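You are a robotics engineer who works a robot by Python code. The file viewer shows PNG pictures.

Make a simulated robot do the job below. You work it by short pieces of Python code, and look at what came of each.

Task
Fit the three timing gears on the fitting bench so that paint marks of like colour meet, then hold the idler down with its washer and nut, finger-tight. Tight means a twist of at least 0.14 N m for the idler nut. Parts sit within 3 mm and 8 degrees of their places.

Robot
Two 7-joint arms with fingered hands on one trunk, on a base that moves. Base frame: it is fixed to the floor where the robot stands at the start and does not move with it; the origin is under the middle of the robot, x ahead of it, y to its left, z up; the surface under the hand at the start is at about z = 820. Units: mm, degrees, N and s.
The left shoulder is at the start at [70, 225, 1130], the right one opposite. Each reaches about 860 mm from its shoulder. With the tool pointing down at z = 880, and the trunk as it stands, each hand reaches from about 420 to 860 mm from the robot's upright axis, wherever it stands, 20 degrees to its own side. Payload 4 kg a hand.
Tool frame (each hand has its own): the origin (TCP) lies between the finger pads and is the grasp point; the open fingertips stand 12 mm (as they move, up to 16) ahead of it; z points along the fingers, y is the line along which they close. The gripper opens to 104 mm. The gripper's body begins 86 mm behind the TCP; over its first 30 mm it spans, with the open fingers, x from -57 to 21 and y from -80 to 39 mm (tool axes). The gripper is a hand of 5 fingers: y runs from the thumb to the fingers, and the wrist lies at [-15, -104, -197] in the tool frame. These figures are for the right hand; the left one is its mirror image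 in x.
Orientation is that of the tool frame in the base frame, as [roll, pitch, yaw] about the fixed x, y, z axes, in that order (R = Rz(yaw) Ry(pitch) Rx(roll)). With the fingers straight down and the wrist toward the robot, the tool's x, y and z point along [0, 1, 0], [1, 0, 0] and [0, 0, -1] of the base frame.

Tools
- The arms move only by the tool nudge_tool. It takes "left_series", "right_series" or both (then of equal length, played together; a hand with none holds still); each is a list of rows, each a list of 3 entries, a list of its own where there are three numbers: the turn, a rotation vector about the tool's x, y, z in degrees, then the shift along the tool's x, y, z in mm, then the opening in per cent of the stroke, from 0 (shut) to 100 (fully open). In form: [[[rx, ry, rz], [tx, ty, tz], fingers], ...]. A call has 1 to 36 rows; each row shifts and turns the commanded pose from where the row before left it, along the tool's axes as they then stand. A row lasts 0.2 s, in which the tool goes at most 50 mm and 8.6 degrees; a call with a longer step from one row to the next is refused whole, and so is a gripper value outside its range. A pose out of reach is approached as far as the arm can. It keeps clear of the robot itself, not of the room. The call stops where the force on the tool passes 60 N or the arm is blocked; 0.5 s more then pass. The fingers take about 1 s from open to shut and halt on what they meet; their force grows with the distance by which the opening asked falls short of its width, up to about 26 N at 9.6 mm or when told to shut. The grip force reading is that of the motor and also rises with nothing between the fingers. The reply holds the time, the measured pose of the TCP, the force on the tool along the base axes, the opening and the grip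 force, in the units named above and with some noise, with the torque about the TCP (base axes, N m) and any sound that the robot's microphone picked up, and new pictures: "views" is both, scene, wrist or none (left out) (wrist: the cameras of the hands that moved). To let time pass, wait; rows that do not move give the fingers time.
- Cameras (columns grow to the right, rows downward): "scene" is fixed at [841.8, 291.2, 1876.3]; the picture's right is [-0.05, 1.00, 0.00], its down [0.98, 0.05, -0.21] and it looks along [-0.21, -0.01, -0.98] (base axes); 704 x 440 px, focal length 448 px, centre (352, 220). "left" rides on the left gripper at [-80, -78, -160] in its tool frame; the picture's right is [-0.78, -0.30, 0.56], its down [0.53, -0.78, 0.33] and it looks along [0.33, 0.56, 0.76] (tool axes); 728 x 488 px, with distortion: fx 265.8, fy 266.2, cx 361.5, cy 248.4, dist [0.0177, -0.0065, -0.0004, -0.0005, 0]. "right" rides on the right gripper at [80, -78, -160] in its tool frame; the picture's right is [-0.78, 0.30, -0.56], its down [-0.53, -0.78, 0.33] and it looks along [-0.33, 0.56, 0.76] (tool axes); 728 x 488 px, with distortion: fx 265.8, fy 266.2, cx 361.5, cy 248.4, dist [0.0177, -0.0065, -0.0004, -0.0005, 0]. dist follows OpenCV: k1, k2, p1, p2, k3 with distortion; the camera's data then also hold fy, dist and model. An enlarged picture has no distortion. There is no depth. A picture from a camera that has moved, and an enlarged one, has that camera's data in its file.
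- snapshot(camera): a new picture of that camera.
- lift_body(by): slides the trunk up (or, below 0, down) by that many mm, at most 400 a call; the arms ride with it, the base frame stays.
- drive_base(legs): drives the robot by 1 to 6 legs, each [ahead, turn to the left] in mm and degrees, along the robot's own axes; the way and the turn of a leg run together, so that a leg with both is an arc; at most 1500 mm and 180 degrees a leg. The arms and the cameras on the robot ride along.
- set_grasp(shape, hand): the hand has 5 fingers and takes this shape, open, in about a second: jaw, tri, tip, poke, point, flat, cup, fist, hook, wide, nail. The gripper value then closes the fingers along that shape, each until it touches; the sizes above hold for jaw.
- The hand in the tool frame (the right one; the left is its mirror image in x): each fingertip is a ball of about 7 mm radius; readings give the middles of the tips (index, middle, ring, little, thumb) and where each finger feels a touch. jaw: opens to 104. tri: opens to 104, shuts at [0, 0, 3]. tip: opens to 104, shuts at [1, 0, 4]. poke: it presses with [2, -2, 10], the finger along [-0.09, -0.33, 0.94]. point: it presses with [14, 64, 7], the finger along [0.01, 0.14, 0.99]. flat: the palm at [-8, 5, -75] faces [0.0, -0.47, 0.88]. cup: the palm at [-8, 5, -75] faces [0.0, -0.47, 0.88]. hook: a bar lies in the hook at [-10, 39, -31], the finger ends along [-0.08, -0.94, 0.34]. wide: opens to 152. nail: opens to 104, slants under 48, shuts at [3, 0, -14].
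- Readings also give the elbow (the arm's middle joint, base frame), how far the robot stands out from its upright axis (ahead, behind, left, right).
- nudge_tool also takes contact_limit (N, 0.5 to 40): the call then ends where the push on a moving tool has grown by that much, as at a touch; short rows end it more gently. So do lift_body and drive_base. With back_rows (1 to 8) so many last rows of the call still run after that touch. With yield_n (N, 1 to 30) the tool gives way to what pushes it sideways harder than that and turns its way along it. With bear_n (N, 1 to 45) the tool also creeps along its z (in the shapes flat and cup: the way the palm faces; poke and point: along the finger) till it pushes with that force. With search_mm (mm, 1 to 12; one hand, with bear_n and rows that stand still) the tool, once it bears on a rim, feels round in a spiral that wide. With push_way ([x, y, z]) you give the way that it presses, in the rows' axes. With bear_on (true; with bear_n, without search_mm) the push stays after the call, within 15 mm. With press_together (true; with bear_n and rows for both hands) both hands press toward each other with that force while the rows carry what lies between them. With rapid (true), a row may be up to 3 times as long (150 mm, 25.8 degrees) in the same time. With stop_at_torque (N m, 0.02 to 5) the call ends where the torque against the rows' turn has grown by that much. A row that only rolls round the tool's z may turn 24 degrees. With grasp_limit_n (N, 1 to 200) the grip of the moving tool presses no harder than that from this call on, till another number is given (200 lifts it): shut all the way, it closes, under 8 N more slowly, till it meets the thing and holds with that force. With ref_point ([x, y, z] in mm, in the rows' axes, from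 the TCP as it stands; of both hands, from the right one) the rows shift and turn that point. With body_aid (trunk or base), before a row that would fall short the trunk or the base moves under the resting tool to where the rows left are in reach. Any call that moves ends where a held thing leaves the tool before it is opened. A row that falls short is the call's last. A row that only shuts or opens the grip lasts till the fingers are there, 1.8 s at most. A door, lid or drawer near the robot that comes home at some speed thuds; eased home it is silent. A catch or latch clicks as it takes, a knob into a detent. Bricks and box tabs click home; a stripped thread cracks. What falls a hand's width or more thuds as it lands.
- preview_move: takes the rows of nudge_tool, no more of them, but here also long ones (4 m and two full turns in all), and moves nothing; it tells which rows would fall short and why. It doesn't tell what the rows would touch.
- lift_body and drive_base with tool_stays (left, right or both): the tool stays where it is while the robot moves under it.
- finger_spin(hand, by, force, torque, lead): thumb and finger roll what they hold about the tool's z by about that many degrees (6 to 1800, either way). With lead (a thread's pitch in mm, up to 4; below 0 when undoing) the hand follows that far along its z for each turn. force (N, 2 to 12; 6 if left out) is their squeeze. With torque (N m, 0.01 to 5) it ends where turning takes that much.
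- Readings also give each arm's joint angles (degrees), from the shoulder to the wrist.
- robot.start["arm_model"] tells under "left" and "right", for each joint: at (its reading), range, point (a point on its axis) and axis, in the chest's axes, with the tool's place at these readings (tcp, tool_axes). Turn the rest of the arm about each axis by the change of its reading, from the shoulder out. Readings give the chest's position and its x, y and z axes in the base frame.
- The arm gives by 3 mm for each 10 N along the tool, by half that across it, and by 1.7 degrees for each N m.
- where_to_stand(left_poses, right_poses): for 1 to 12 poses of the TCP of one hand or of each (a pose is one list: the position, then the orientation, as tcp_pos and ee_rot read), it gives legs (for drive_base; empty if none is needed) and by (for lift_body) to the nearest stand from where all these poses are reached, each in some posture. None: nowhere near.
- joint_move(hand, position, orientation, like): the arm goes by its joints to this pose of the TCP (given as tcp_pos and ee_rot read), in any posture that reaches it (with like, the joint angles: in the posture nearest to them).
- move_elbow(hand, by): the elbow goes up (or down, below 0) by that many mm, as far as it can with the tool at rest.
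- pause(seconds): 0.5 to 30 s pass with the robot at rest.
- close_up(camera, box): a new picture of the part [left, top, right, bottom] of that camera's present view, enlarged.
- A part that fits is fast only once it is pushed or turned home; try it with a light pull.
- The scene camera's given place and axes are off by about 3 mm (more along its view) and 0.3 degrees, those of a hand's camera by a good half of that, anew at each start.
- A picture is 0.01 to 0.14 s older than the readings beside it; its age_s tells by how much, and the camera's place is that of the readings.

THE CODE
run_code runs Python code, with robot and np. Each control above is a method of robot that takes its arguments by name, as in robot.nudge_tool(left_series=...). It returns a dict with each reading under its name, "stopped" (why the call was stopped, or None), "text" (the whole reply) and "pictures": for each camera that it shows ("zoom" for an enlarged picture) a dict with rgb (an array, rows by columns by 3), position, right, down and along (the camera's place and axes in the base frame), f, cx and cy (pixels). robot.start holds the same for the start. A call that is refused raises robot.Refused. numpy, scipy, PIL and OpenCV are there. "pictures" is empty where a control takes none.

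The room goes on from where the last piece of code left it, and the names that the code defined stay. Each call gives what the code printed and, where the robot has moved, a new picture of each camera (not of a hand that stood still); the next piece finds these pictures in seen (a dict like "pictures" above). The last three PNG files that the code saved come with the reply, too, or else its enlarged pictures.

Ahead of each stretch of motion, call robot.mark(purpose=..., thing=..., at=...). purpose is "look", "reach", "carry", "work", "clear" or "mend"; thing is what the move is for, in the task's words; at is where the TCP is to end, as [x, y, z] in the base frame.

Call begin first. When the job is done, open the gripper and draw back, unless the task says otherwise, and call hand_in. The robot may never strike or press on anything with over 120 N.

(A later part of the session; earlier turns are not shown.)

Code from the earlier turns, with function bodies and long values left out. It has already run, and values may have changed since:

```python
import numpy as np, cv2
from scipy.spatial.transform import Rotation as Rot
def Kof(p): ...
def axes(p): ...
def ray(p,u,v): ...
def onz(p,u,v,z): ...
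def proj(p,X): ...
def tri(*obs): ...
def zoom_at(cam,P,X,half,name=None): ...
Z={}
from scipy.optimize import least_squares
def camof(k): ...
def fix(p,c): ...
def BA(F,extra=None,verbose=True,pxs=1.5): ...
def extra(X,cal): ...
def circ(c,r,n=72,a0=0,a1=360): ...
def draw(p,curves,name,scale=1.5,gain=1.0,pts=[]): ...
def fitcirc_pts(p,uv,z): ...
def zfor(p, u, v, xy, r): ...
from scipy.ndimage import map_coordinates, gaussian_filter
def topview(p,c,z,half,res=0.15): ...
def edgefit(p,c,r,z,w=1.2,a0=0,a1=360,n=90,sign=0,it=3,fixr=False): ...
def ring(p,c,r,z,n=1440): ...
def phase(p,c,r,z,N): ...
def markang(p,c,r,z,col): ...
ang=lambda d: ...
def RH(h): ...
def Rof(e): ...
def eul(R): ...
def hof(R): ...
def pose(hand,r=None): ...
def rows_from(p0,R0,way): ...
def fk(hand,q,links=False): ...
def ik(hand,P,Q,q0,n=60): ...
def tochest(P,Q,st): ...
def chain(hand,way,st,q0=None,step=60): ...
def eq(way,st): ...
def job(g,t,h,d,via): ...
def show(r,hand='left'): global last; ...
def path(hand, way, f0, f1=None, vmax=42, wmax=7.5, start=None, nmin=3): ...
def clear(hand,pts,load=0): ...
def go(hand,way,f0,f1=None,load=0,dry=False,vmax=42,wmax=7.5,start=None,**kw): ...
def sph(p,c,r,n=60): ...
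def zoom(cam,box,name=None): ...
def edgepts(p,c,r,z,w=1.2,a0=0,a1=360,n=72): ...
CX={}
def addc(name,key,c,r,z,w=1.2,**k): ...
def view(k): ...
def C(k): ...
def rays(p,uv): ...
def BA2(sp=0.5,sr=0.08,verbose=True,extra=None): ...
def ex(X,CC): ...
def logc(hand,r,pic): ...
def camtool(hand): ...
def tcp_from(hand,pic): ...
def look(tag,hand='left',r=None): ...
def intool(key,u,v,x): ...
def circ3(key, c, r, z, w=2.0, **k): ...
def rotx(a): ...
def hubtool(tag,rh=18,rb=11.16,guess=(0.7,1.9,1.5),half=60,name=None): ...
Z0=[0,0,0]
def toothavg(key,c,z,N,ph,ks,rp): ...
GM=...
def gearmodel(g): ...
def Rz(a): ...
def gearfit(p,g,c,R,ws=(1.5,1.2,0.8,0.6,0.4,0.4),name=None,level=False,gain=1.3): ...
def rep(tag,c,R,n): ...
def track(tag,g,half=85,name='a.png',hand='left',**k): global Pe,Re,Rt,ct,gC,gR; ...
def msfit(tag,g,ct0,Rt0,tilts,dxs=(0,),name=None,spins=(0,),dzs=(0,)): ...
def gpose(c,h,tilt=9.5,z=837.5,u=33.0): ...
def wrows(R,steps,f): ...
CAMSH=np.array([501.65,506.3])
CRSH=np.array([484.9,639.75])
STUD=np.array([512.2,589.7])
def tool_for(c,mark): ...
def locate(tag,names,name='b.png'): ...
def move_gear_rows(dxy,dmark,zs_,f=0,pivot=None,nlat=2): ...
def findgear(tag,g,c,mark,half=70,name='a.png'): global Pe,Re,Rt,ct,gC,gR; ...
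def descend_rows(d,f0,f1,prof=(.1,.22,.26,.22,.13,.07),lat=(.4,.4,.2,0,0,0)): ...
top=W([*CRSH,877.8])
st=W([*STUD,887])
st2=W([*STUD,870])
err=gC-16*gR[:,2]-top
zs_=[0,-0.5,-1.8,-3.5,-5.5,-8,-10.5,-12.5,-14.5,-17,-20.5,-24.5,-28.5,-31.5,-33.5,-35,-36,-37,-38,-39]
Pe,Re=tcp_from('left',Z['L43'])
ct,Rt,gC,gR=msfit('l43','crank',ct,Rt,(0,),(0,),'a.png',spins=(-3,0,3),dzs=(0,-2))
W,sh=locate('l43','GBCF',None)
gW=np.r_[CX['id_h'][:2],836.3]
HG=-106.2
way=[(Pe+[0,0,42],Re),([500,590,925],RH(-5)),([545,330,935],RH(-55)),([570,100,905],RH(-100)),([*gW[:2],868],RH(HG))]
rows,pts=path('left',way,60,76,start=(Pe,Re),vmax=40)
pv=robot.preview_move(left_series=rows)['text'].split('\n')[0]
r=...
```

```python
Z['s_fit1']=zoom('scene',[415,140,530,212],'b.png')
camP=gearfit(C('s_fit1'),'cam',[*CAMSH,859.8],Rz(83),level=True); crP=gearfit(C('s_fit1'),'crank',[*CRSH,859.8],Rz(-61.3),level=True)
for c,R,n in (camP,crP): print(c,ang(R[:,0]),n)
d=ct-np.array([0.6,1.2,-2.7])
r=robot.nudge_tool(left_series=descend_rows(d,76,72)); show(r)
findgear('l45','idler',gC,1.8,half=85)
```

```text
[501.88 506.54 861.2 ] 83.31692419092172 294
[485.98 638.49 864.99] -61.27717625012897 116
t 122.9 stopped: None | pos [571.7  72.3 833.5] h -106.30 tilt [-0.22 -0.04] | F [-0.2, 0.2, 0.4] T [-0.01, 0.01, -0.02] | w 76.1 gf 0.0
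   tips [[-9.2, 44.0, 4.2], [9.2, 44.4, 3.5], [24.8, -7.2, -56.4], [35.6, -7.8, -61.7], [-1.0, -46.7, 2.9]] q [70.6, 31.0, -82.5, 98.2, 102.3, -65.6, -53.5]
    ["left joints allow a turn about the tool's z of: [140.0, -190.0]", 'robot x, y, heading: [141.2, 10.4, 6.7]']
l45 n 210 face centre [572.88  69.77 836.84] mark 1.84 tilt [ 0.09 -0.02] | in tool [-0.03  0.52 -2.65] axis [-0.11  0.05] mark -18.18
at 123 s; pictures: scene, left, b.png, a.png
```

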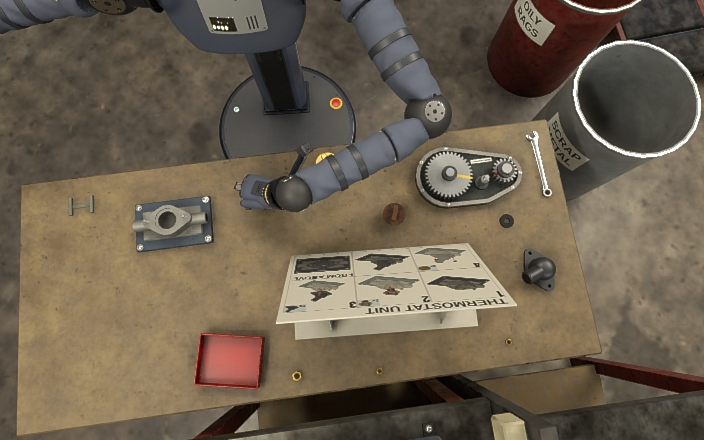

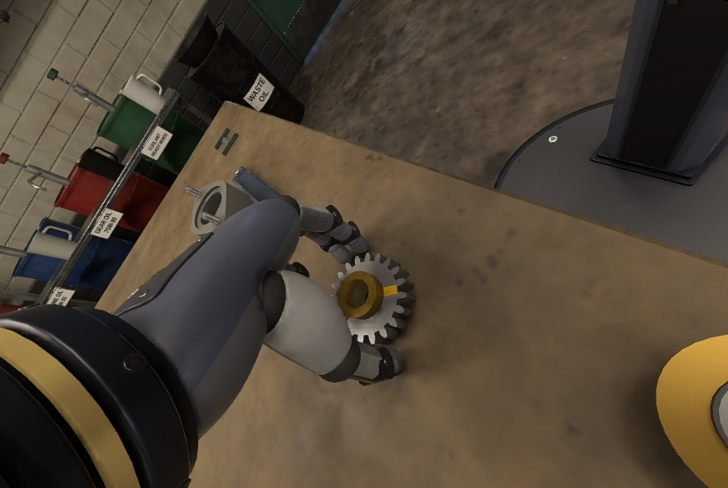

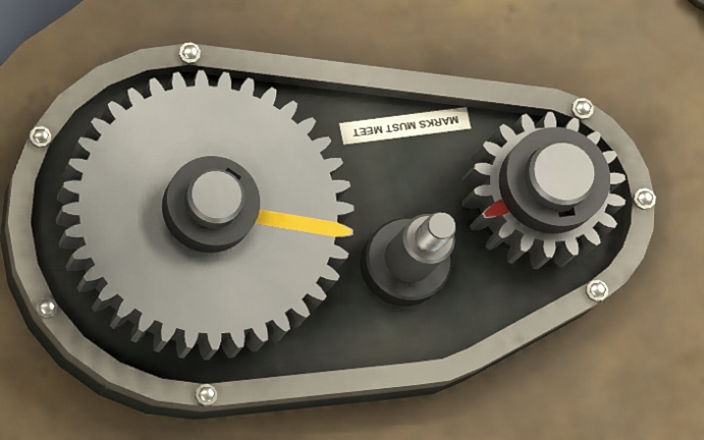

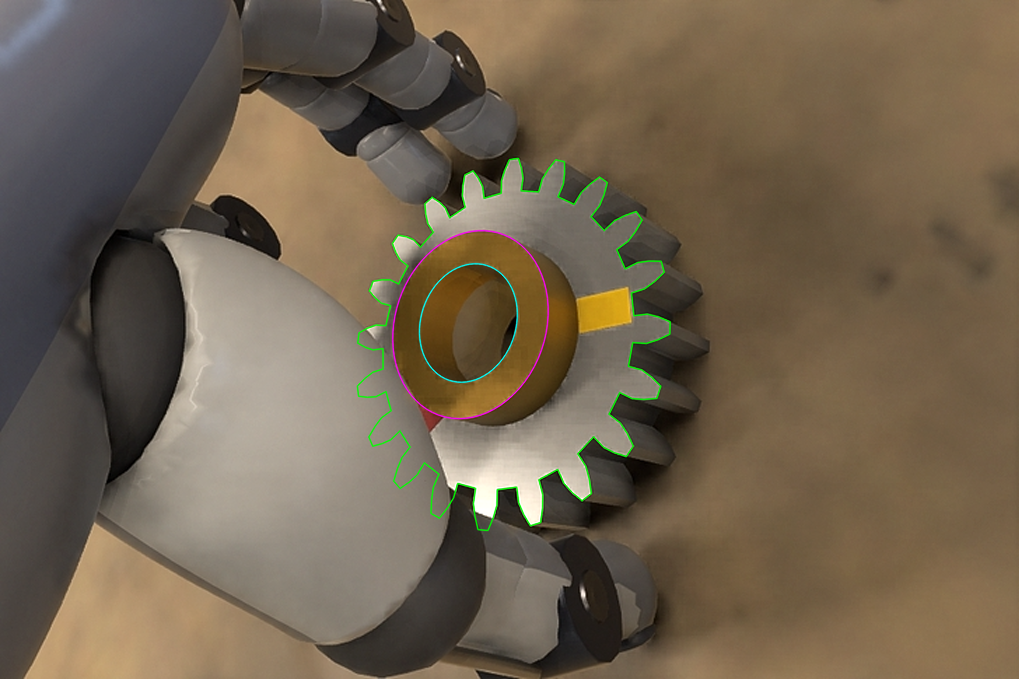

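```python
r=robot.nudge_tool(left_series=[[Z0,[-0.4,-0.3,0.2],66],[Z0,Z0,0],[Z0,Z0,0],[Z0,Z0,0]],grasp_limit_n=20); show(r)
robot.mark(purpose='carry',thing='idler gear',at=[512,590,858])
r=robot.nudge_tool(left_series=[[Z0,[0,0,-z],0] for z in (3,6,8,5)]); show(r)
look('l46'); Pe,Re=tcp_from('left',Z['L46']); Z['l46_hub']=zoom_at('left',Z['L46'],Pe+Re@ct,85)
ct,Rt,gC,gR=msfit('l46','idler',ct,Rt,(0,),(-1,1),'a.png',spins=(-6,-3,0,3,6))
```

```text
t 124.7 stopped: None | pos [570.8  72.7 834.5] h -106.30 tilt [-0.12 -0.07] | F [0.9, 0.2, -0.1] T [-0.04, 0.0, 0.04] | w 53.2 gf 20.0
   tips [[-8.9, 34.5, 4.0], [9.1, 36.7, 4.1], [24.2, -5.8, -64.1], [36.7, -7.2, -69.6], [-0.6, -34.7, 4.0]] q [70.5, 31.2, -82.5, 98.4, 102.3, -65.5, -53.5]
    ['left_touch: [[-8.1, 31.6, 4.1], [8.1, 32.6, 4.5], -, -, [-0.5, -30.7, 4.2]]', "left joints allow a turn about the tool's z of: [140.0, -190.0]", 'robot x, y, heading: [141.2, 10.4, 6.7]']
t 125.9 stopped: None | pos [570.7  74.  856.2] h -106.30 tilt [-0.22 -0.04] | F [-0.1, -0.6, -2.6] T [0.03, -0.02, -0.03] | w 52.6 gf 19.8
   tips [[-8.9, 34.5, 4.0], [10.2, 37.0, 4.5], [25.0, -5.2, -64.5], [36.9, -6.0, -70.9], [-0.6, -34.7, 4.0]] q [72.3, 31.4, -81.0, 99.5, 103.5, -67.3, -51.8]
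    ['left_touch: [[-7.5, 32.4, 4.3], [7.2, 33.3, 4.8], -, -, [-0.1, -30.8, 3.1]]', "left joints allow a turn about the tool's z of: [140.0, -190.0]", 'robot x, y, heading: [141.2, 10.4, 6.7]']
l46 n 196 face centre [571.39  70.34 858.79] mark 3.04 tilt [ 0.64 -0.48] | in tool [ 0.67  2.38 -2.71] axis [0.62 0.4 ] mark -19.42
at 126 s; pictures: scene, left, a.png
```

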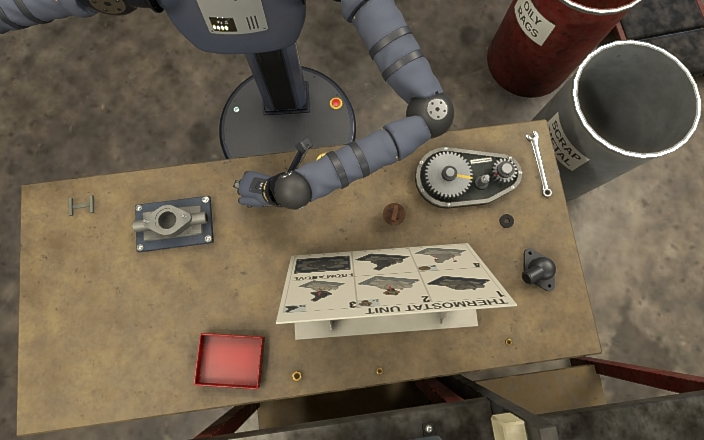

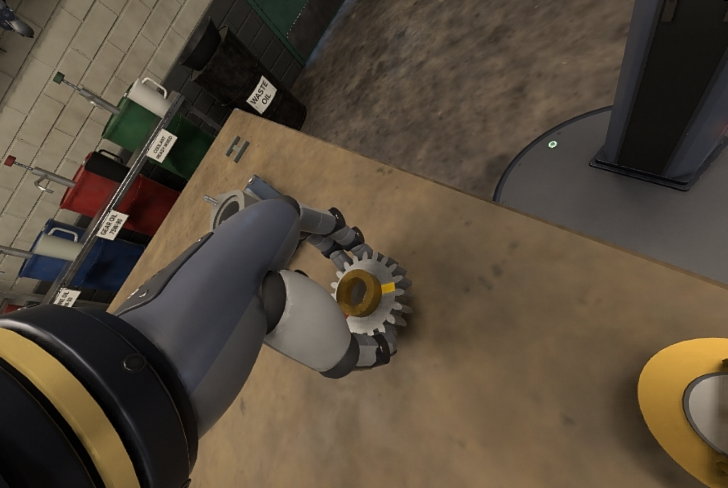

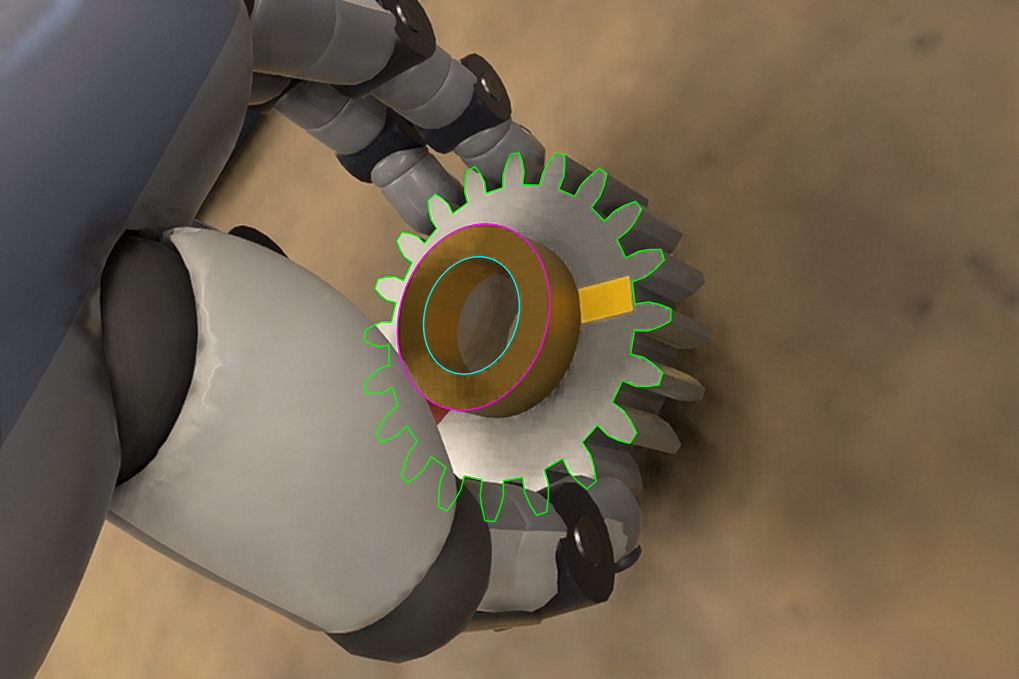

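```python
way=[tool_for([568,105,905],10),tool_for([545,340,932],62),tool_for([514,570,930],114),tool_for([*STUD,909],118.2)]
r=go('left',way,0,start=(Pe,Re),vmax=36,wmax=6.5,load=38)
if r:
    look('l47'); Pe,Re=tcp_from('left',Z['L47']); Z['l47_hub']=zoom_at('left',Z['L47'],Pe+Re@ct,85)
    ct,Rt,gC,gR=msfit('l47','idler',ct,Rt,(0,),(0,),'a.png',spins=(-3,0,3))
    W,sh=locate('l47','GABC'); top=W([*STUD,887]); print('err',gC-16*gR[:,2]-top)
```

```text
21 rows; card clearance [109.  20.   1.] every row is in reach
t 130.6 stopped: None | pos [506.9 588.1 906.3] h 9.30 tilt [0.15 0.94] | F [-0.3, 0.1, -3.9] T [0.01, -0.02, 0.0] | w 51.1 gf 20.3
   tips [[-9.9, 35.1, 3.5], [9.1, 35.3, 3.7], [25.0, -4.6, -64.7], [36.9, -6.0, -70.9], [-0.6, -34.7, 4.0]] q [66.9, 103.0, -76.5, 108.4, 83.9, -43.1, 11.8]
    ['left_touch: [[-7.6, 32.8, 4.3], [6.8, 34.0, 4.0], -, -, [0.6, -30.3, 2.8]]', "left joints allow a turn about the tool's z of: [170.0, -160.0]", 'robot x, y, heading: [141.2, 10.4, 6.7]']
l47 n 203 face centre [507.38 589.65 909.76] mark 117.33 tilt [ 0.01 -0.05] | in tool [ 0.3   2.63 -2.79] axis [0.9 0.3] mark -18.19
   G [-0.02 -0.45] 4.2 1.0
   A [ 0.26 -0.72] 4.2 1.0
   B [ 0.67 -0.72] 4.2 0.97
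   C [ 0.81 -0.33] 4.2 0.86
   shift [ 0.06 -0.44  1.26  0.02] res [ 0.03  0.02 -0.01 -0.04 -0.02  0.02 -0.    0.    0.02  0.09]
err [-4.84  0.4   5.51]
at 131 s; pictures: scene, left, a.png, b.png
```

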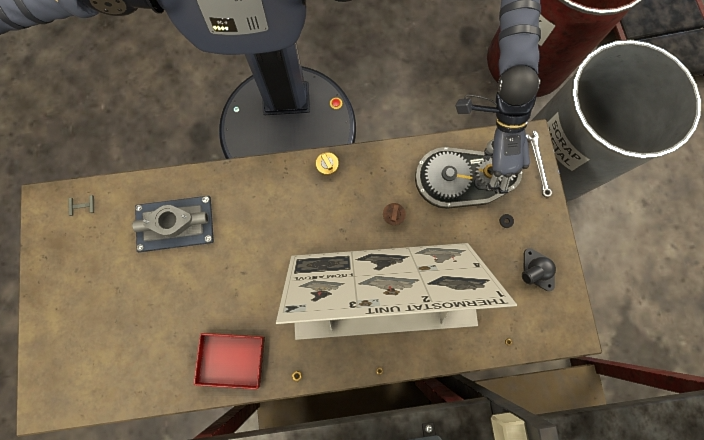

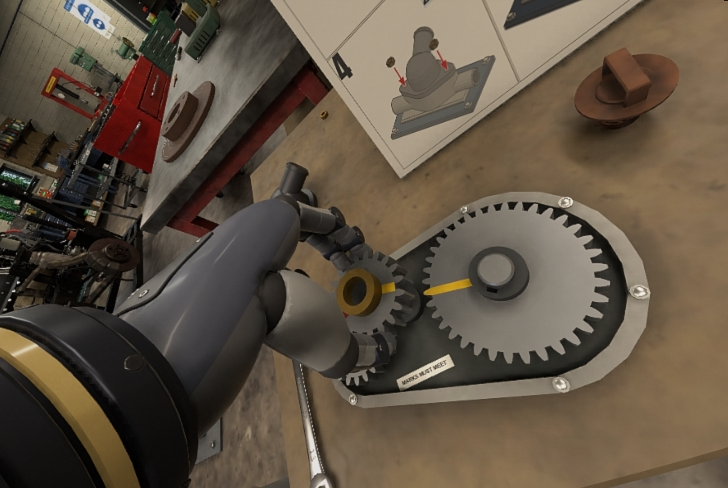

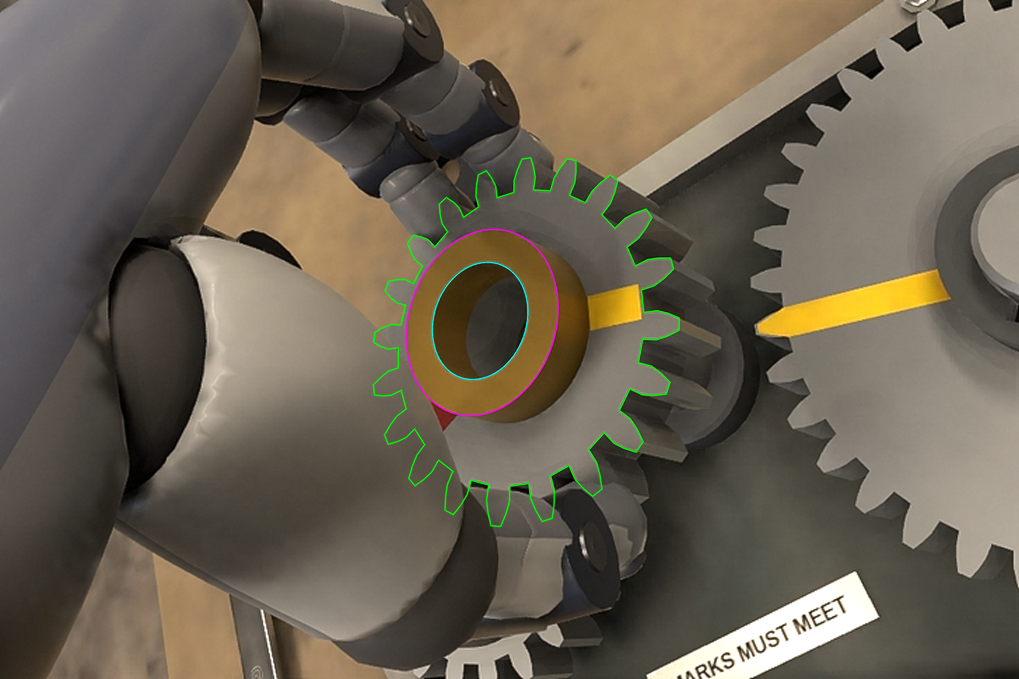

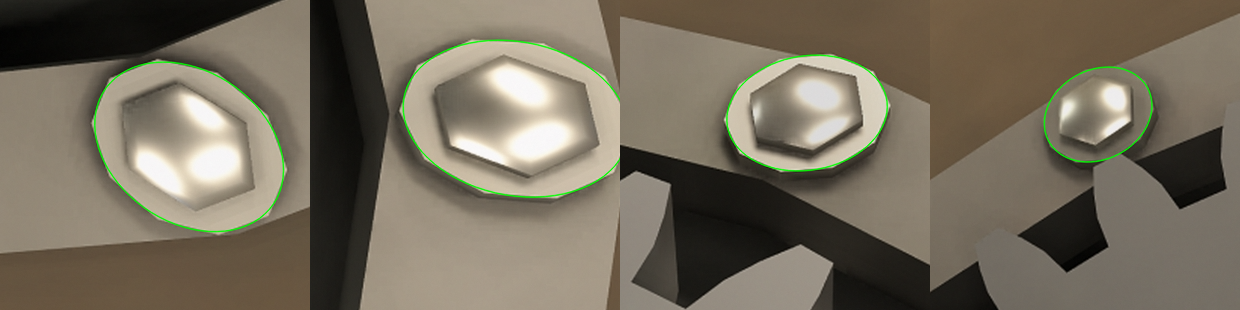

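```python
err=gC-16*gR[:,2]-top
r=robot.nudge_tool(left_series=move_gear_rows(-err[:2],118.2-117.33,[0,-1.5,-5,-10,-14.5,-18,-20]),contact_limit=5); show(r)
look('l48'); Pe,Re=tcp_from('left',Z['L48']); Z['l48_hub']=zoom_at('left',Z['L48'],Pe+Re@ct,85)
ct,Rt,gC,gR=msfit('l48','idler',ct,Rt,(0,),(0,),'a.png',spins=(-2,0,2))
W,sh=locate('l48','GABC',None); top=W([*STUD,870]); print('err',gC-16*gR[:,2]-top)
Z['l48_cam']=zoom_at('left',Z['L48'],[*CAMSH,860],105)
cc,cR,n=gearfit(C('l48_cam'),'cam',W([*CAMSH,859.8]),Rz(83.3)); print('cam',cc-W([*CAMSH,859.8]),ang(cR[:,0]),n)
tipc=cc+cR[:,0]*54; print('cam tooth seen from stud',ang(tipc-W([*STUD,860]))%360-144,'idler red',ang(gR[:,0]))
```

```text
t 132.5 stopped: None | pos [511.8 587.8 886.7] h 9.90 tilt [0.09 0.63] | F [0.3, -0.4, -3.4] T [0.03, 0.02, 0.01] | w 51.1 gf 19.5
   tips [[-9.9, 35.1, 3.5], [9.1, 35.3, 3.7], [25.0, -4.6, -64.7], [36.9, -6.0, -70.9], [-0.6, -34.7, 4.0]] q [65.2, 101.4, -78.1, 107.5, 81.2, -40.3, 14.6]
    ['left_touch: [[-7.0, 32.5, 4.3], [7.0, 34.3, 4.1], -, -, [-0.1, -31.0, 2.5]]', "left joints allow a turn about the tool's z of: [170.0, -160.0]", 'robot x, y, heading: [141.2, 10.4, 6.7]']
l48 n 195 face centre [514.77 589.2  888.46] mark 118.15 tilt [0.01 0.34] | in tool [ 0.29  2.59 -2.88] axis [0.9  0.32] mark -18.20
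   G [2.08 0.03] 4.17 1.0
   A [2.07 0.16] 4.17 0.99
   B [1.97 0.11] 4.17 0.97
   C [1.9  0.03] 4.17 0.86
   shift [ 2.08  0.06 -0.27  0.  ] res [ 0.02  0.01 -0.02 -0.03 -0.01  0.02  0.01  0.01  0.   -0.02]
err [ 0.49 -0.65  2.73]
cam [0.   0.44 0.02] 83.3478358432935 337
cam tooth seen from stud 117.67952765910019 idler red 118.14654954851834
at 132 s; pictures: scene, left, a.png
```

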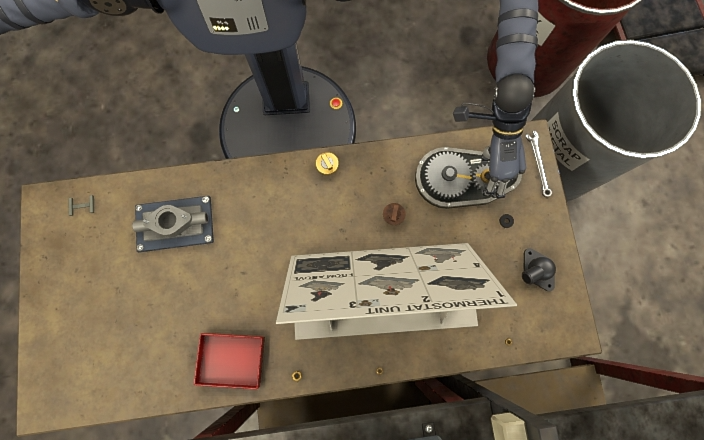

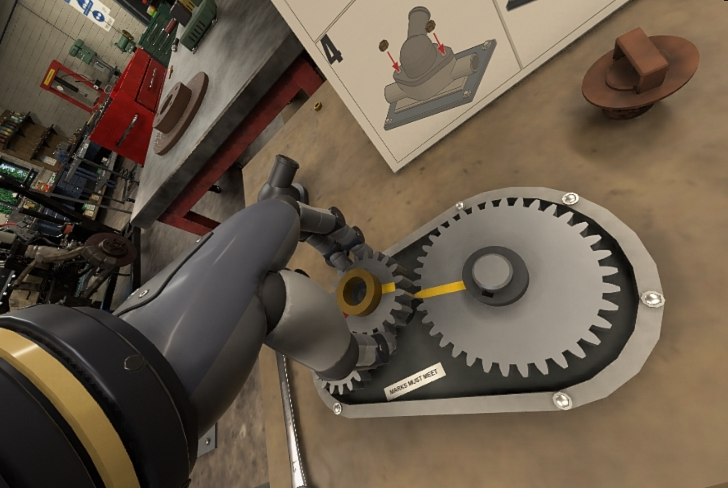

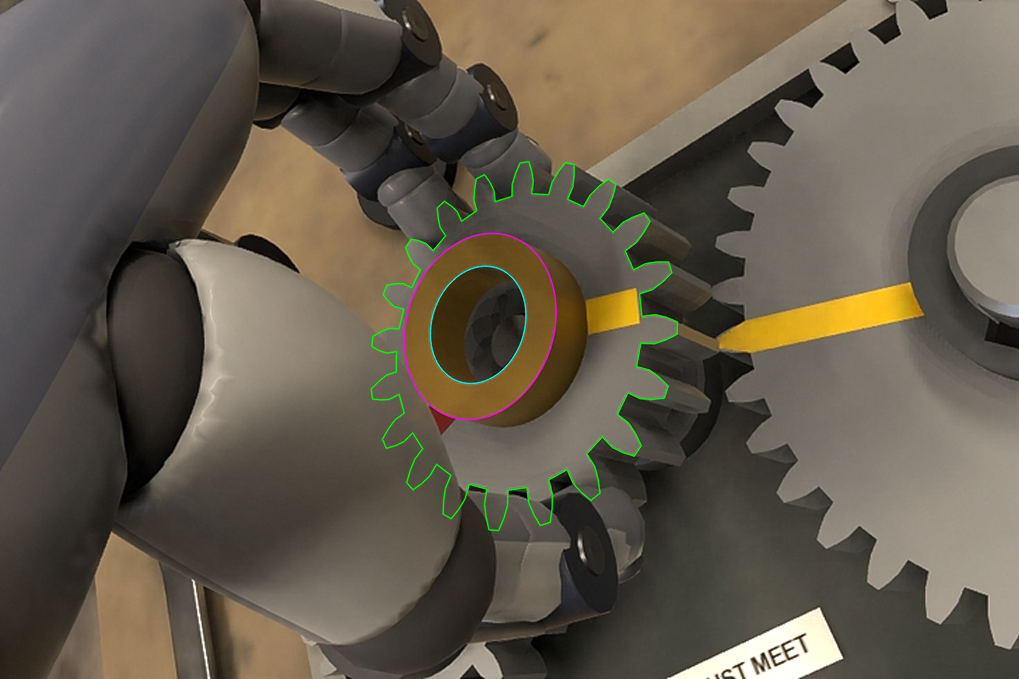

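```python
err=gC-16*gR[:,2]-top
zs_=[0,-0.7,-2,-3.5,-5.5,-8,-10.5,-12.2,-13.7,-15.2,-17.5,-20.5,-23.5,-26,-27.7,-29,-30,-31,-32]
r=robot.nudge_tool(left_series=move_gear_rows(-err[:2],-0.05,zs_),contact_limit=6); show(r)
look('l49'); Pe,Re=tcp_from('left',Z['L49']); Z['l49_hub']=zoom_at('left',Z['L49'],Pe+Re@ct,90)
ct,Rt,gC,gR=msfit('l49','idler',ct,Rt,(0,),(0,),'a.png',spins=(-2,0,2),dzs=(0,-2))
W,sh=locate('l49','GABC',None); print('err to seat',gC-W([*STUD,859.8]))
```

```text
t 137.0 stopped: stopped in row 19 (left hand): the force on the tool changed by as much as was asked; the commanded pose now lies on the row's line, as far along as the tool got | pos [512.3 590.1 857.3] h 9.90 tilt [0.09 0.63] | F [-0.2, -0.7, -1.3] T [-0.03, 0.02, 0.01] | w 51.0 gf 20.0
   tips [[-11.0, 34.2, 4.7], [9.1, 35.3, 3.7], [25.0, -4.6, -64.7], [36.9, -6.0, -70.9], [-0.6, -34.7, 4.0]] q [62.8, 100.1, -80.8, 106.2, 78.7, -35.5, 16.2]
    ['left_touch: [[-6.6, 32.8, 3.5], [7.4, 33.6, 4.0], -, -, [-0.4, -30.8, 3.1]]', "left joints allow a turn about the tool's z of: [170.0, -160.0]", 'robot x, y, heading: [141.3, 10.4, 6.7]', "stopped in row 19 (left hand): the force on the tool changed by as much as was asked; the commanded pose now lies on the row's line, as far along as the tool got"]
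l49 n 160 face centre [512.92 589.08 859.62] mark 118.18 tilt [0.04 0.05] | in tool [ 0.15  2.35 -2.91] axis [0.55 0.17] mark -18.27
   G [ 0.47 -0.98] 4.17 1.0
   A [ 0.44 -0.93] 4.17 0.98
   B [ 0.31 -0.97] 4.17 0.94
   C [ 0.15 -1.1 ] 4.17 0.79
   shift [ 0.46 -1.04 -0.35 -0.01] res [ 0.03 -0.05 -0.04  0.01 -0.05  0.02  0.06  0.02 -0.01 -0.03]
err to seat [0.25 0.41 0.17]
at 137 s; pictures: scene, left, a.png
```

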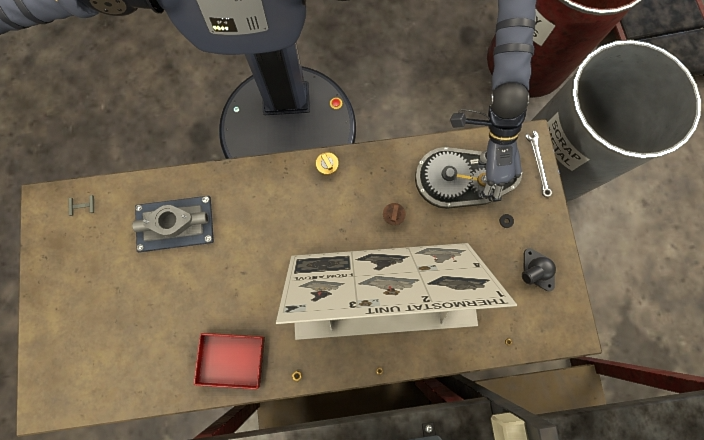

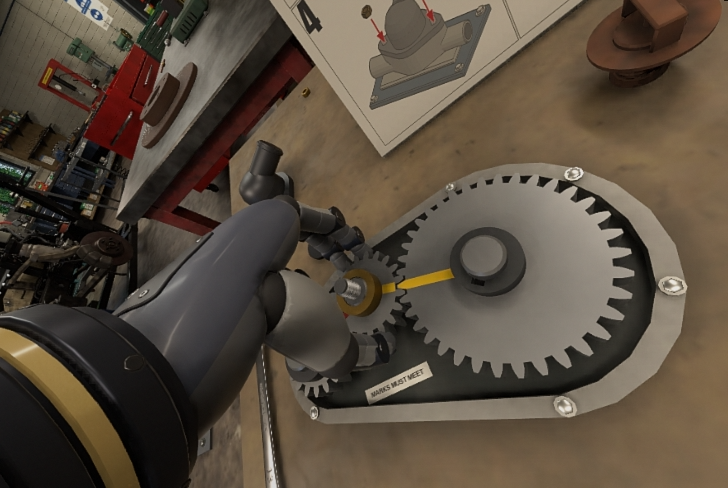

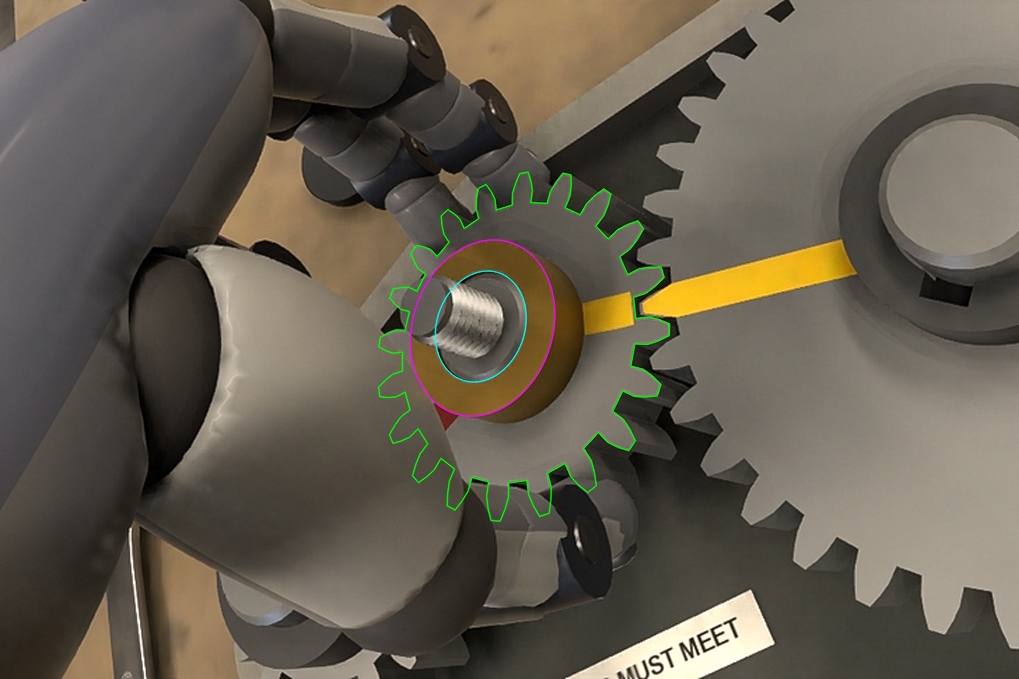

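```python
pw=C('s_wash')
for z in (823,824,825): print(z,edgefit(pw,onz(pw,352,217,z),17,z,w=1.0,a0=90,a1=200),edgefit(pw,onz(pw,352,217,z),6.3,z,w=1.0,a0=-90,a1=20))
wW=np.r_[edgefit(pw,onz(pw,352,217,824.3),17,824.3,w=1.0,a0=90,a1=200)[0],824.3]
print('bottom edge',zfor(pw,232,228,wW[:2],17),zfor(pw,345,332,wW[:2],17))
HW=85
robot.mark(purpose='clear',thing='idler gear',at=[512,590,905])
r=robot.nudge_tool(left_series=[[Z0,Z0,66]]); show(r)
robot.mark(purpose='reach',thing='idler washer',at=[round(wW[0]),round(wW[1]),815])
r=go('left',[(Pe+[0,0,48],Re),([560,625,915],RH(50)),([*wW[:2],885],RH(HW))],66,start=(Pe,Re),vmax=28,wmax=7.5)
if r:
    r=robot.set_grasp(shape='nail',hand='left'); show(r); look('l50'); Pe,Re=tcp_from('left',Z['L50'])
    Z['l50_w']=zoom_at('left',Z['L50'],wW,35,'a.png'); Z['s_fit2']=zoom('scene',[415,140,530,212],'b.png')
```

```text
823 (array([599.48, 656.04]), 17.05, 1.0) (array([599.6, 656. ]), 6.21, 0.96)
824 (array([599.73, 655.68]), 17.05, 1.0) (array([599.86, 655.61]), 6.16, 0.96)
825 (array([599.96, 655.33]), 17.03, 1.0) (array([600.08, 655.27]), 6.16, 0.96)
bottom edge [819.5] [819.9]
t 138.5 stopped: None | pos [512.4 590.1 857.1] h 9.90 tilt [0.09 0.63] | F [0.6, 0.9, -0.4] T [-0.03, 0.0, -0.03] | w 69.6 gf 0.0
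   tips [[-9.5, 41.5, 3.9], [8.4, 41.4, 3.4], [25.3, -5.6, -56.3], [35.9, -9.2, -63.0], [0.5, -42.9, 2.9]] q [62.8, 100.1, -80.8, 106.2, 78.7, -35.4, 16.2]
    ["left joints allow a turn about the tool's z of: [170.0, -160.0]", 'robot x, y, heading: [141.2, 10.4, 6.7]']
14 rows; card clearance [57. 13.  9.] every row is in reach
t 141.7 stopped: None | pos [601.5 657.1 886.4] h 84.80 tilt [ 0.19 -0.12] | F [-0.1, 0.5, -0.3] T [0.02, 0.0, -0.01] | w 69.6 gf 0.1
   tips [[-9.5, 41.5, 3.9], [6.6, 41.8, 4.3], [24.8, -7.7, -54.3], [37.0, -8.8, -61.9], [0.5, -42.9, 2.9]] q [69.9, 71.1, -71.5, 83.4, 46.7, -88.4, 90.4]
    ["left joints allow a turn about the tool's z of: [140.0, -80.0]", 'robot x, y, heading: [141.2, 10.4, 6.7]']
t 142.6 stopped: None | pos [601.4 656.9 886.4] h 84.70 tilt [0.11 0.09] | F [-0.4, -0.1, 0.2] T [-0.01, -0.02, 0.0] | w 101.7 gf 0.1
   tips [[-0.9, 58.4, 3.0], [10.3, -4.8, -45.1], [24.8, -7.7, -54.3], [37.0, -8.8, -61.9], [-0.3, -59.0, 0.4]] q [69.9, 71.1, -71.5, 83.5, 46.6, -88.4, 90.4]
    ['robot x, y, heading: [141.2, 10.4, 6.7]']
at 143 s; pictures: scene, left, a.png, b.png
```

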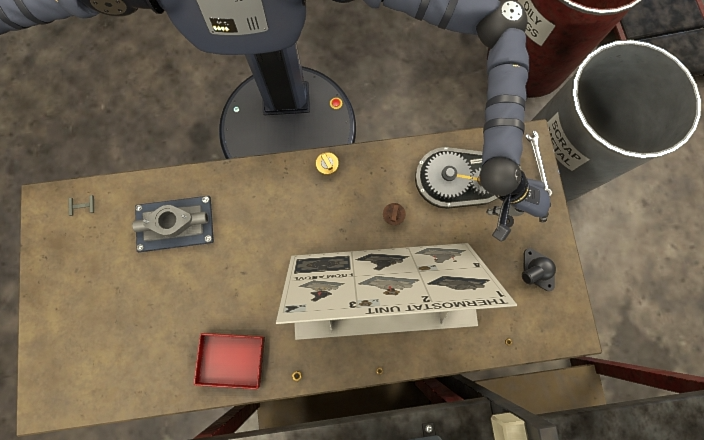

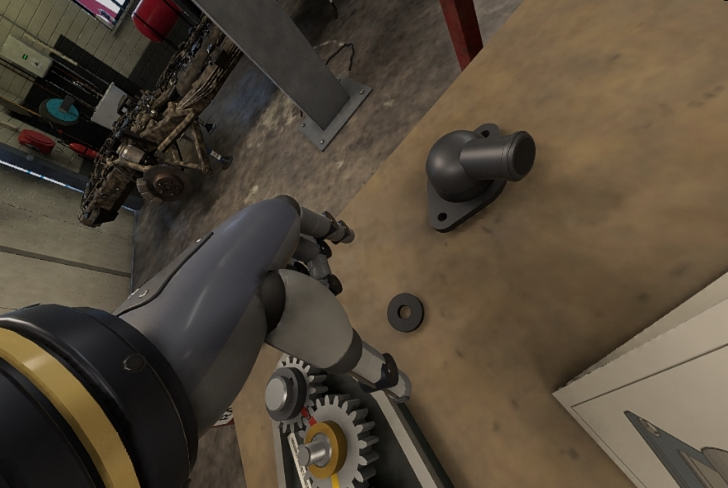

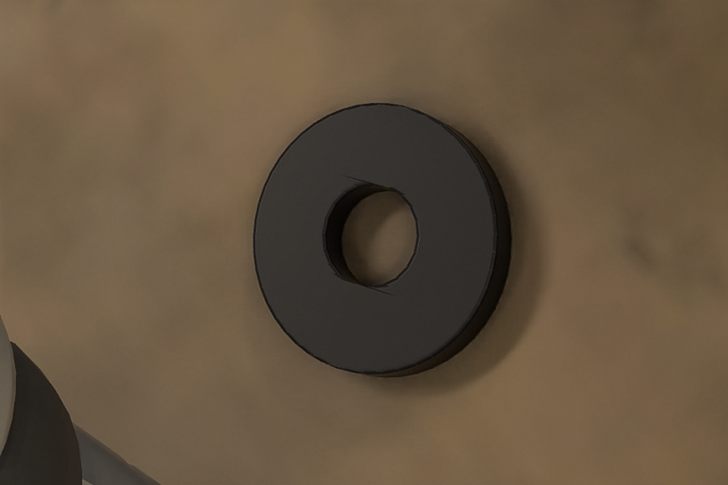

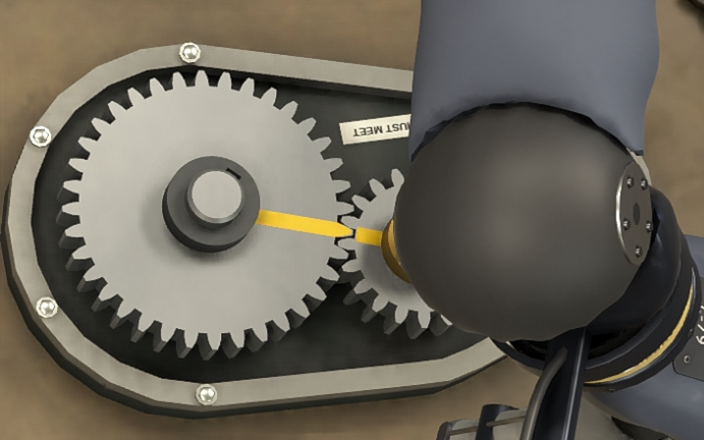

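```python
p=C('l50_w'); w3,q=circ3('l50_w',onz(p,373,237,824.3),17.03,824.3,w=1.2); print(w3,q,edgefit(p,w3,6.2,w3[2],w=.8))
print('bottom',zfor(p,511,235,w3[:2],17.03),zfor(p,342,240,w3[:2],6.2))
wt=Re.T@(w3-Pe); print(wt)
d=wt-np.array([-1.5,0.8,-6.6-4.5+4])   # stop 4 mm short of the bench
r=robot.nudge_tool(left_series=[[Z0,[d[0]*b,d[1]*b,d[2]*a],f] for a,b,f in zip((.06,.14,.2,.2,.18,.12,.07,.03),(.3,.4,.3,0,0,0,0,0),(75,55,45,43,43,43,43,43))]); show(r)
look('l51'); Pe,Re=tcp_from('left',Z['L51']); Z['l51_w']=zoom_at('left',Z['L51'],w3,55)
w3,q=circ3('l51_w',w3,17.03,w3[2],w=2.5); wt=Re.T@(w3-Pe); print(w3,q,wt)
draw(C('l51_w'),[circ(w3,17.03),circ(w3,6.2)],'a.png',scale=1.2,gain=1.5)
```

```text
[600.91 654.99 825.72] 0.81 (array([600.91, 654.99]), 6.43, 0.68)
bottom [820.95] [821.2  844.05]
[ 0.44 -0.91 61.74]
t 144.5 stopped: None | pos [599.8 654.4 817.8] h 84.70 tilt [0.11 0.09] | F [-0.1, -0.2, -0.5] T [-0.01, -0.01, -0.01] | w 44.1 gf 0.2
   tips [[-1.0, 29.4, -13.6], [7.4, -3.7, -46.7], [24.8, -7.7, -54.3], [36.8, -9.2, -62.0], [-1.3, -30.0, -14.5]] q [62.4, 69.2, -73.2, 81.1, 44.4, -81.0, 95.7]
    ["left joints allow a turn about the tool's z of: [140.0, -70.0]", 'robot x, y, heading: [141.2, 10.4, 6.7]']
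[605.07 645.75 837.96] 0.39 [ -8.58  -6.51 -20.7 ]
at 145 s; pictures: scene, left, a.png
```

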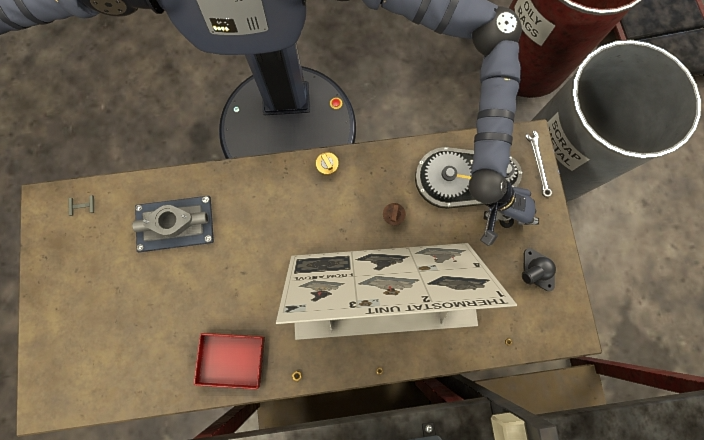

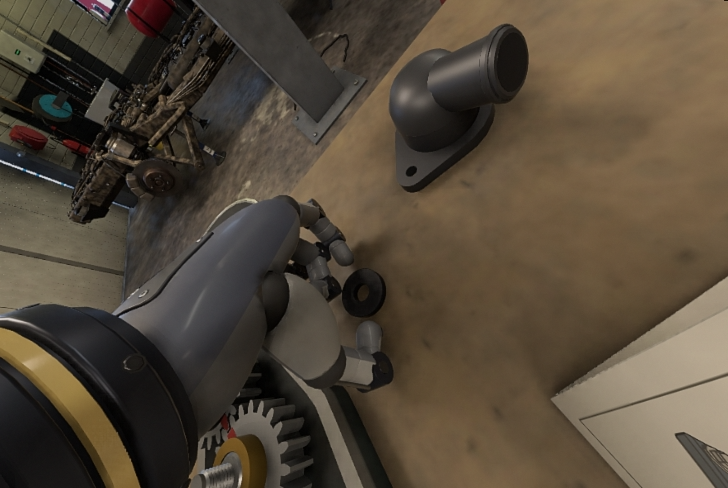

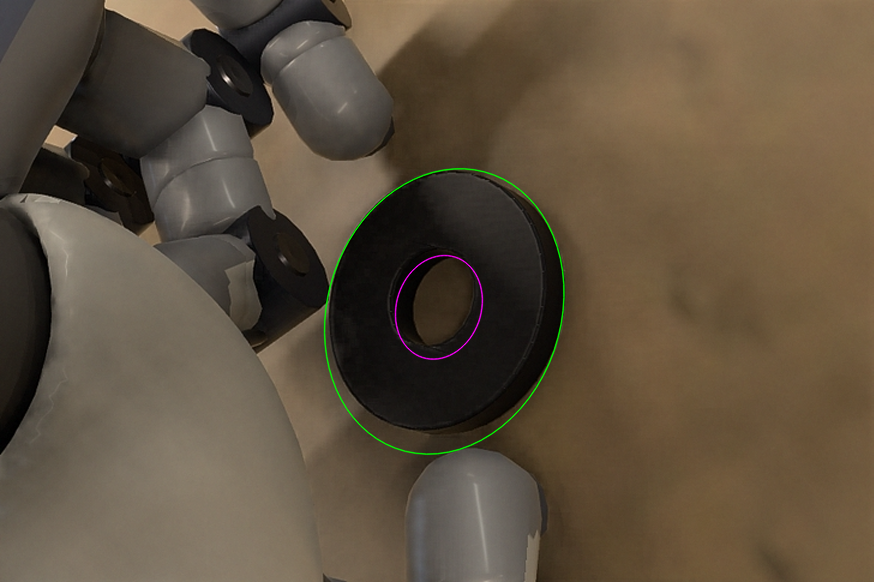

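```python
def washer_model(p,c,R,t=4.8,ro=17.05,ri=6.3):
    v=R.T@(p['position']-c); P=[];Nn=[]
    for a in np.linspace(0,2*np.pi,90,endpoint=False):
        n=np.array([np.cos(a),np.sin(a),0]); near=n@(v-n*ro)>0
        P.append(n*ro+[0,0,-t*near]); Nn.append(n)
    for a in np.linspace(0,2*np.pi,50,endpoint=False):
        n=np.array([np.cos(a),np.sin(a),0]); s=n@v/np.linalg.norm(v[:2])
        if abs(s)>0.3: P.append(n*ri+[0,0,-t*(s<0)]); Nn.append(n)
    GM['washer']=dict(P=np.array(P),Nn=np.array(Nn),out=circ([0,0,0],ro),rh=0.01,rb=0.01)
def washfit(tag,c,R,level,name='a.png',half=55,ws=(2,1.5,1.2,0.8,0.6,0.4,0.4)):
    K=tag[0].upper()+tag[1:]
    if tag+'_w' not in Z: Z[tag+'_w']=zoom_at('left',Z[K],c,half)
    p=C(tag+'_w'); washer_model(p,c,R); c,R,n=gearfit(p,'washer',c,R,level=level,ws=ws)
    if name: draw(p,[circ([0,0,z],r_)@R.T+c for r_,z in ((17.05,0),(17.05,-4.8),(6.3,0),(6.3,-4.8))],name,scale=1.3,gain=1.6)
    return c,R,n
wC,wR,n=washfit('l50',np.array([600.9,655,825.7]),np.eye(3),True,None); rep('l50',wC,wR,n)
wC,wR,n=washfit('l51',np.array([600.3,655,824.7]),np.eye(3),True); ct,Rt=rep('l51',wC,wR,n)
```

```text
l50 n 21 face centre [592.43 665.18 800.51] mark 55.10 tilt [0. 0.] | in tool [ 9.9   8.34 86.98] axis [-0.05  0.18] mark 119.58
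l51 n 56 face centre [598.03 655.51 823.56] mark -55.38 tilt [0. 0.] | in tool [-0.63  2.56 -6.32] axis [-0.16 -0.03] mark -129.96
at 145 s; pictures: a.png
```

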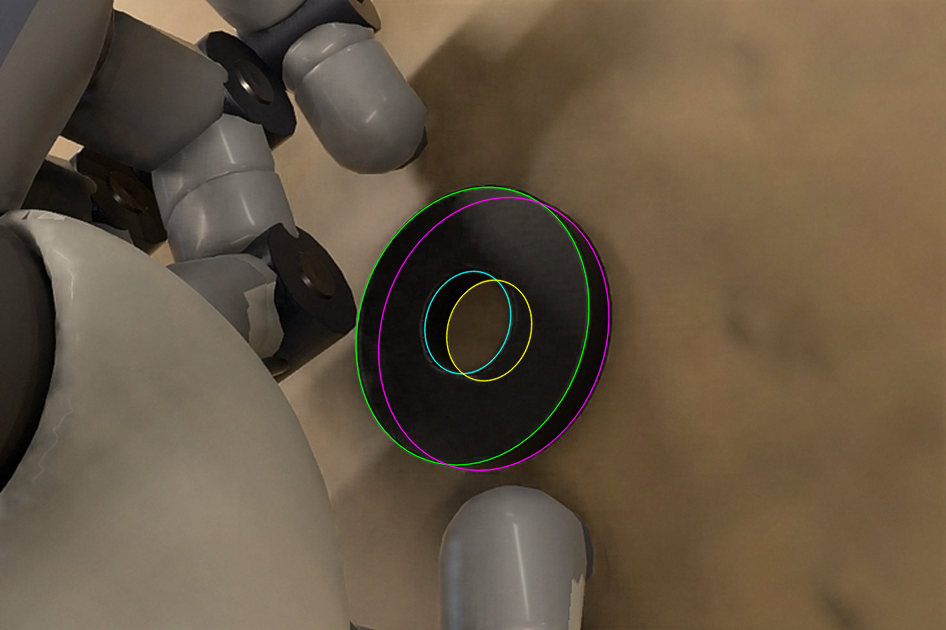

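```python
def modelfit(p,Pm,Nm,c,R,mask,ws,thr=0.15):
    im=gaussian_filter(np.sqrt(p['rgb'].astype(float)),(0.7,0.7,0)); c=np.array(c,float); o=np.array(p['position']); mask=np.array(mask,float)
    for w in ws:
        s=np.linspace(-w,w,31); Q=(Pm[:,None]+Nm[:,None]*s[None,:,None]).reshape(-1,3)@R.T+c
        uv=proj(p,Q); v=np.stack([map_coordinates(im[...,k],[uv[:,1]-.5,uv[:,0]-.5],order=3,mode='nearest',prefilter=False) for k in range(3)],-1).reshape(-1,31,3)
        uv=uv.reshape(-1,31,2); step=np.linalg.norm(uv[:,1]-uv[:,0],axis=1)
        gm=np.linalg.norm(np.gradient(v,axis=1),axis=2)/step[:,None]; i=gm.argmax(1); st=gm.max(1); ok=(i>1)&(i<29)&(st>thr)
        d=rays(p,uv[np.arange(len(i)),i][ok]); P0=Pm[ok]; N0=Nm[ok]
        def f(x):
            Rn=R@Rot.from_rotvec(np.radians(x[3:]*mask)).as_matrix(); oo=Rn.T@(o-c-x[:3]); dd=d@Rn
            E=oo+dd*((P0[:,2]-oo[2])/dd[:,2])[:,None]; return np.r_[((E-P0)*N0).sum(1),x*1e-2]
        sol=least_squares(f,np.zeros(6),loss='cauchy',f_scale=max(0.07,w/5)); x=sol.x
        c=c+x[:3]; R=R@Rot.from_rotvec(np.radians(x[3:]*mask)).as_matrix()
    return c,R,int((np.abs(sol.fun[:-6])<0.15).sum())
def washfit(tag,c,R,level,name='a.png',half=55,ws=(2,1.5,1.2,0.8,0.6,0.4,0.4)):
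    K=tag[0].upper()+tag[1:]
    if tag+'_w' not in Z: Z[tag+'_w']=zoom_at('left',Z[K],c,half)
    p=C(tag+'_w'); washer_model(p,c,R); c,R,n=modelfit(p,GM['washer']['P'],GM['washer']['Nn'],c,R,[0,0,0] if level else [1,1,0],ws)
    if name: draw(p,[circ([0,0,z],r_)@R.T+c for r_,z in ((17.05,0),(17.05,-4.8),(6.3,0),(6.3,-4.8))],name,scale=1.3,gain=1.6)
    return c,R,n
wC,wR,n=washfit('l50',np.array([600.9,655,825.7]),np.eye(3),True,None); rep('l50',wC,wR,n)
wC,wR,n=washfit('l51',np.array([598.3,655,824.3]),np.eye(3),True); ct,Rt=rep('l51',wC,wR,n)
```

```text
l50 n 122 face centre [600.94 654.95 825.73] mark 0.00 tilt [0. 0.] | in tool [ 0.45 -0.97 61.74] axis [-0.05  0.18] mark 174.68
l51 n 111 face centre [598.93 654.65 825.04] mark 0.00 tilt [0. 0.] | in tool [-1.6   1.79 -7.8 ] axis [-0.16 -0.03] mark 174.66
at 145 s; pictures: a.png
```

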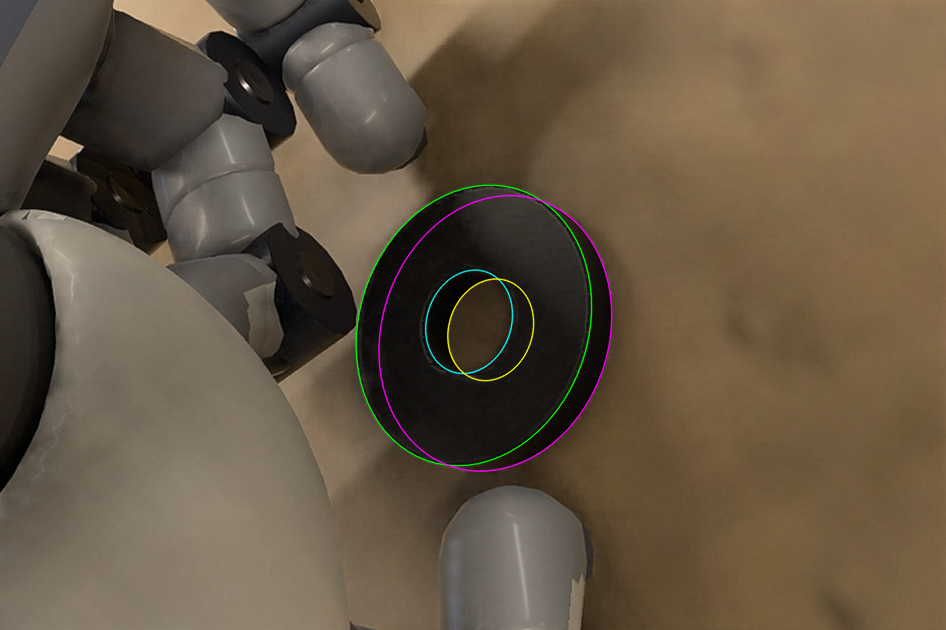

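```python
r=robot.nudge_tool(left_series=[[Z0,[0,0.5,1.5],43],[Z0,[0,0.3,1.2],43],[Z0,Z0,43],[Z0,Z0,43],[Z0,Z0,43]],bear_n=3); show(r)
r=robot.nudge_tool(left_series=[[Z0,Z0,0],[Z0,Z0,0]],bear_n=3,grasp_limit_n=5); show(r)
look('l52'); Pe,Re=tcp_from('left',Z['L52'])
wC,wR,n=washfit('l52',Pe+Re@(ct+[0,-.8,-4]),np.eye(3),False); ct,Rt=rep('l52',wC,wR,n)
```

```text
t 145.7 stopped: None | pos [599.5 655.6 813.2] h 84.70 tilt [0.32 0.17] | F [-0.8, 0.3, 3.4] T [-0.03, 0.0, 0.0] | w 44.7 gf 0.1
   tips [[-1.0, 29.4, -13.6], [7.4, -3.7, -46.7], [24.8, -7.7, -54.3], [36.8, -9.2, -62.0], [-1.3, -30.0, -14.5]] q [62.0, 69.0, -73.2, 80.6, 44.1, -80.4, 95.9]
    ['left_touch: [[-4.6, 26.0, -6.5], -, -, -, [1.6, -24.1, -7.4]]', "left joints allow a turn about the tool's z of: [140.0, -70.0]", 'robot x, y, heading: [141.2, 10.4, 6.7]']
t 146.6 stopped: None | pos [599.6 656.  813. ] h 84.70 tilt [0.32 0.17] | F [0.7, 1.7, 3.2] T [0.03, -0.01, 0.01] | w 31.7 gf 4.8
   tips [[-1.9, 19.6, -14.5], [7.4, -3.7, -46.7], [24.8, -7.7, -54.3], [36.8, -9.2, -62.0], [-1.8, -26.3, -14.6]] q [62.0, 69.0, -73.2, 80.6, 44.1, -80.3, 95.9]
    ['left_touch: [[-5.2, 16.1, -8.3], -, -, -, [-1.8, -19.3, -12.1]]', "left joints allow a turn about the tool's z of: [140.0, -70.0]", 'robot x, y, heading: [141.3, 10.4, 6.7]']
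l52 n 104 face centre [600.27 652.97 823.69] mark 0.01 tilt [ 0.33 -0.19] | in tool [ -1.34  -0.64 -11.31] axis [-0.57 -0.02] mark 174.77
at 147 s; pictures: scene, left, a.png
```

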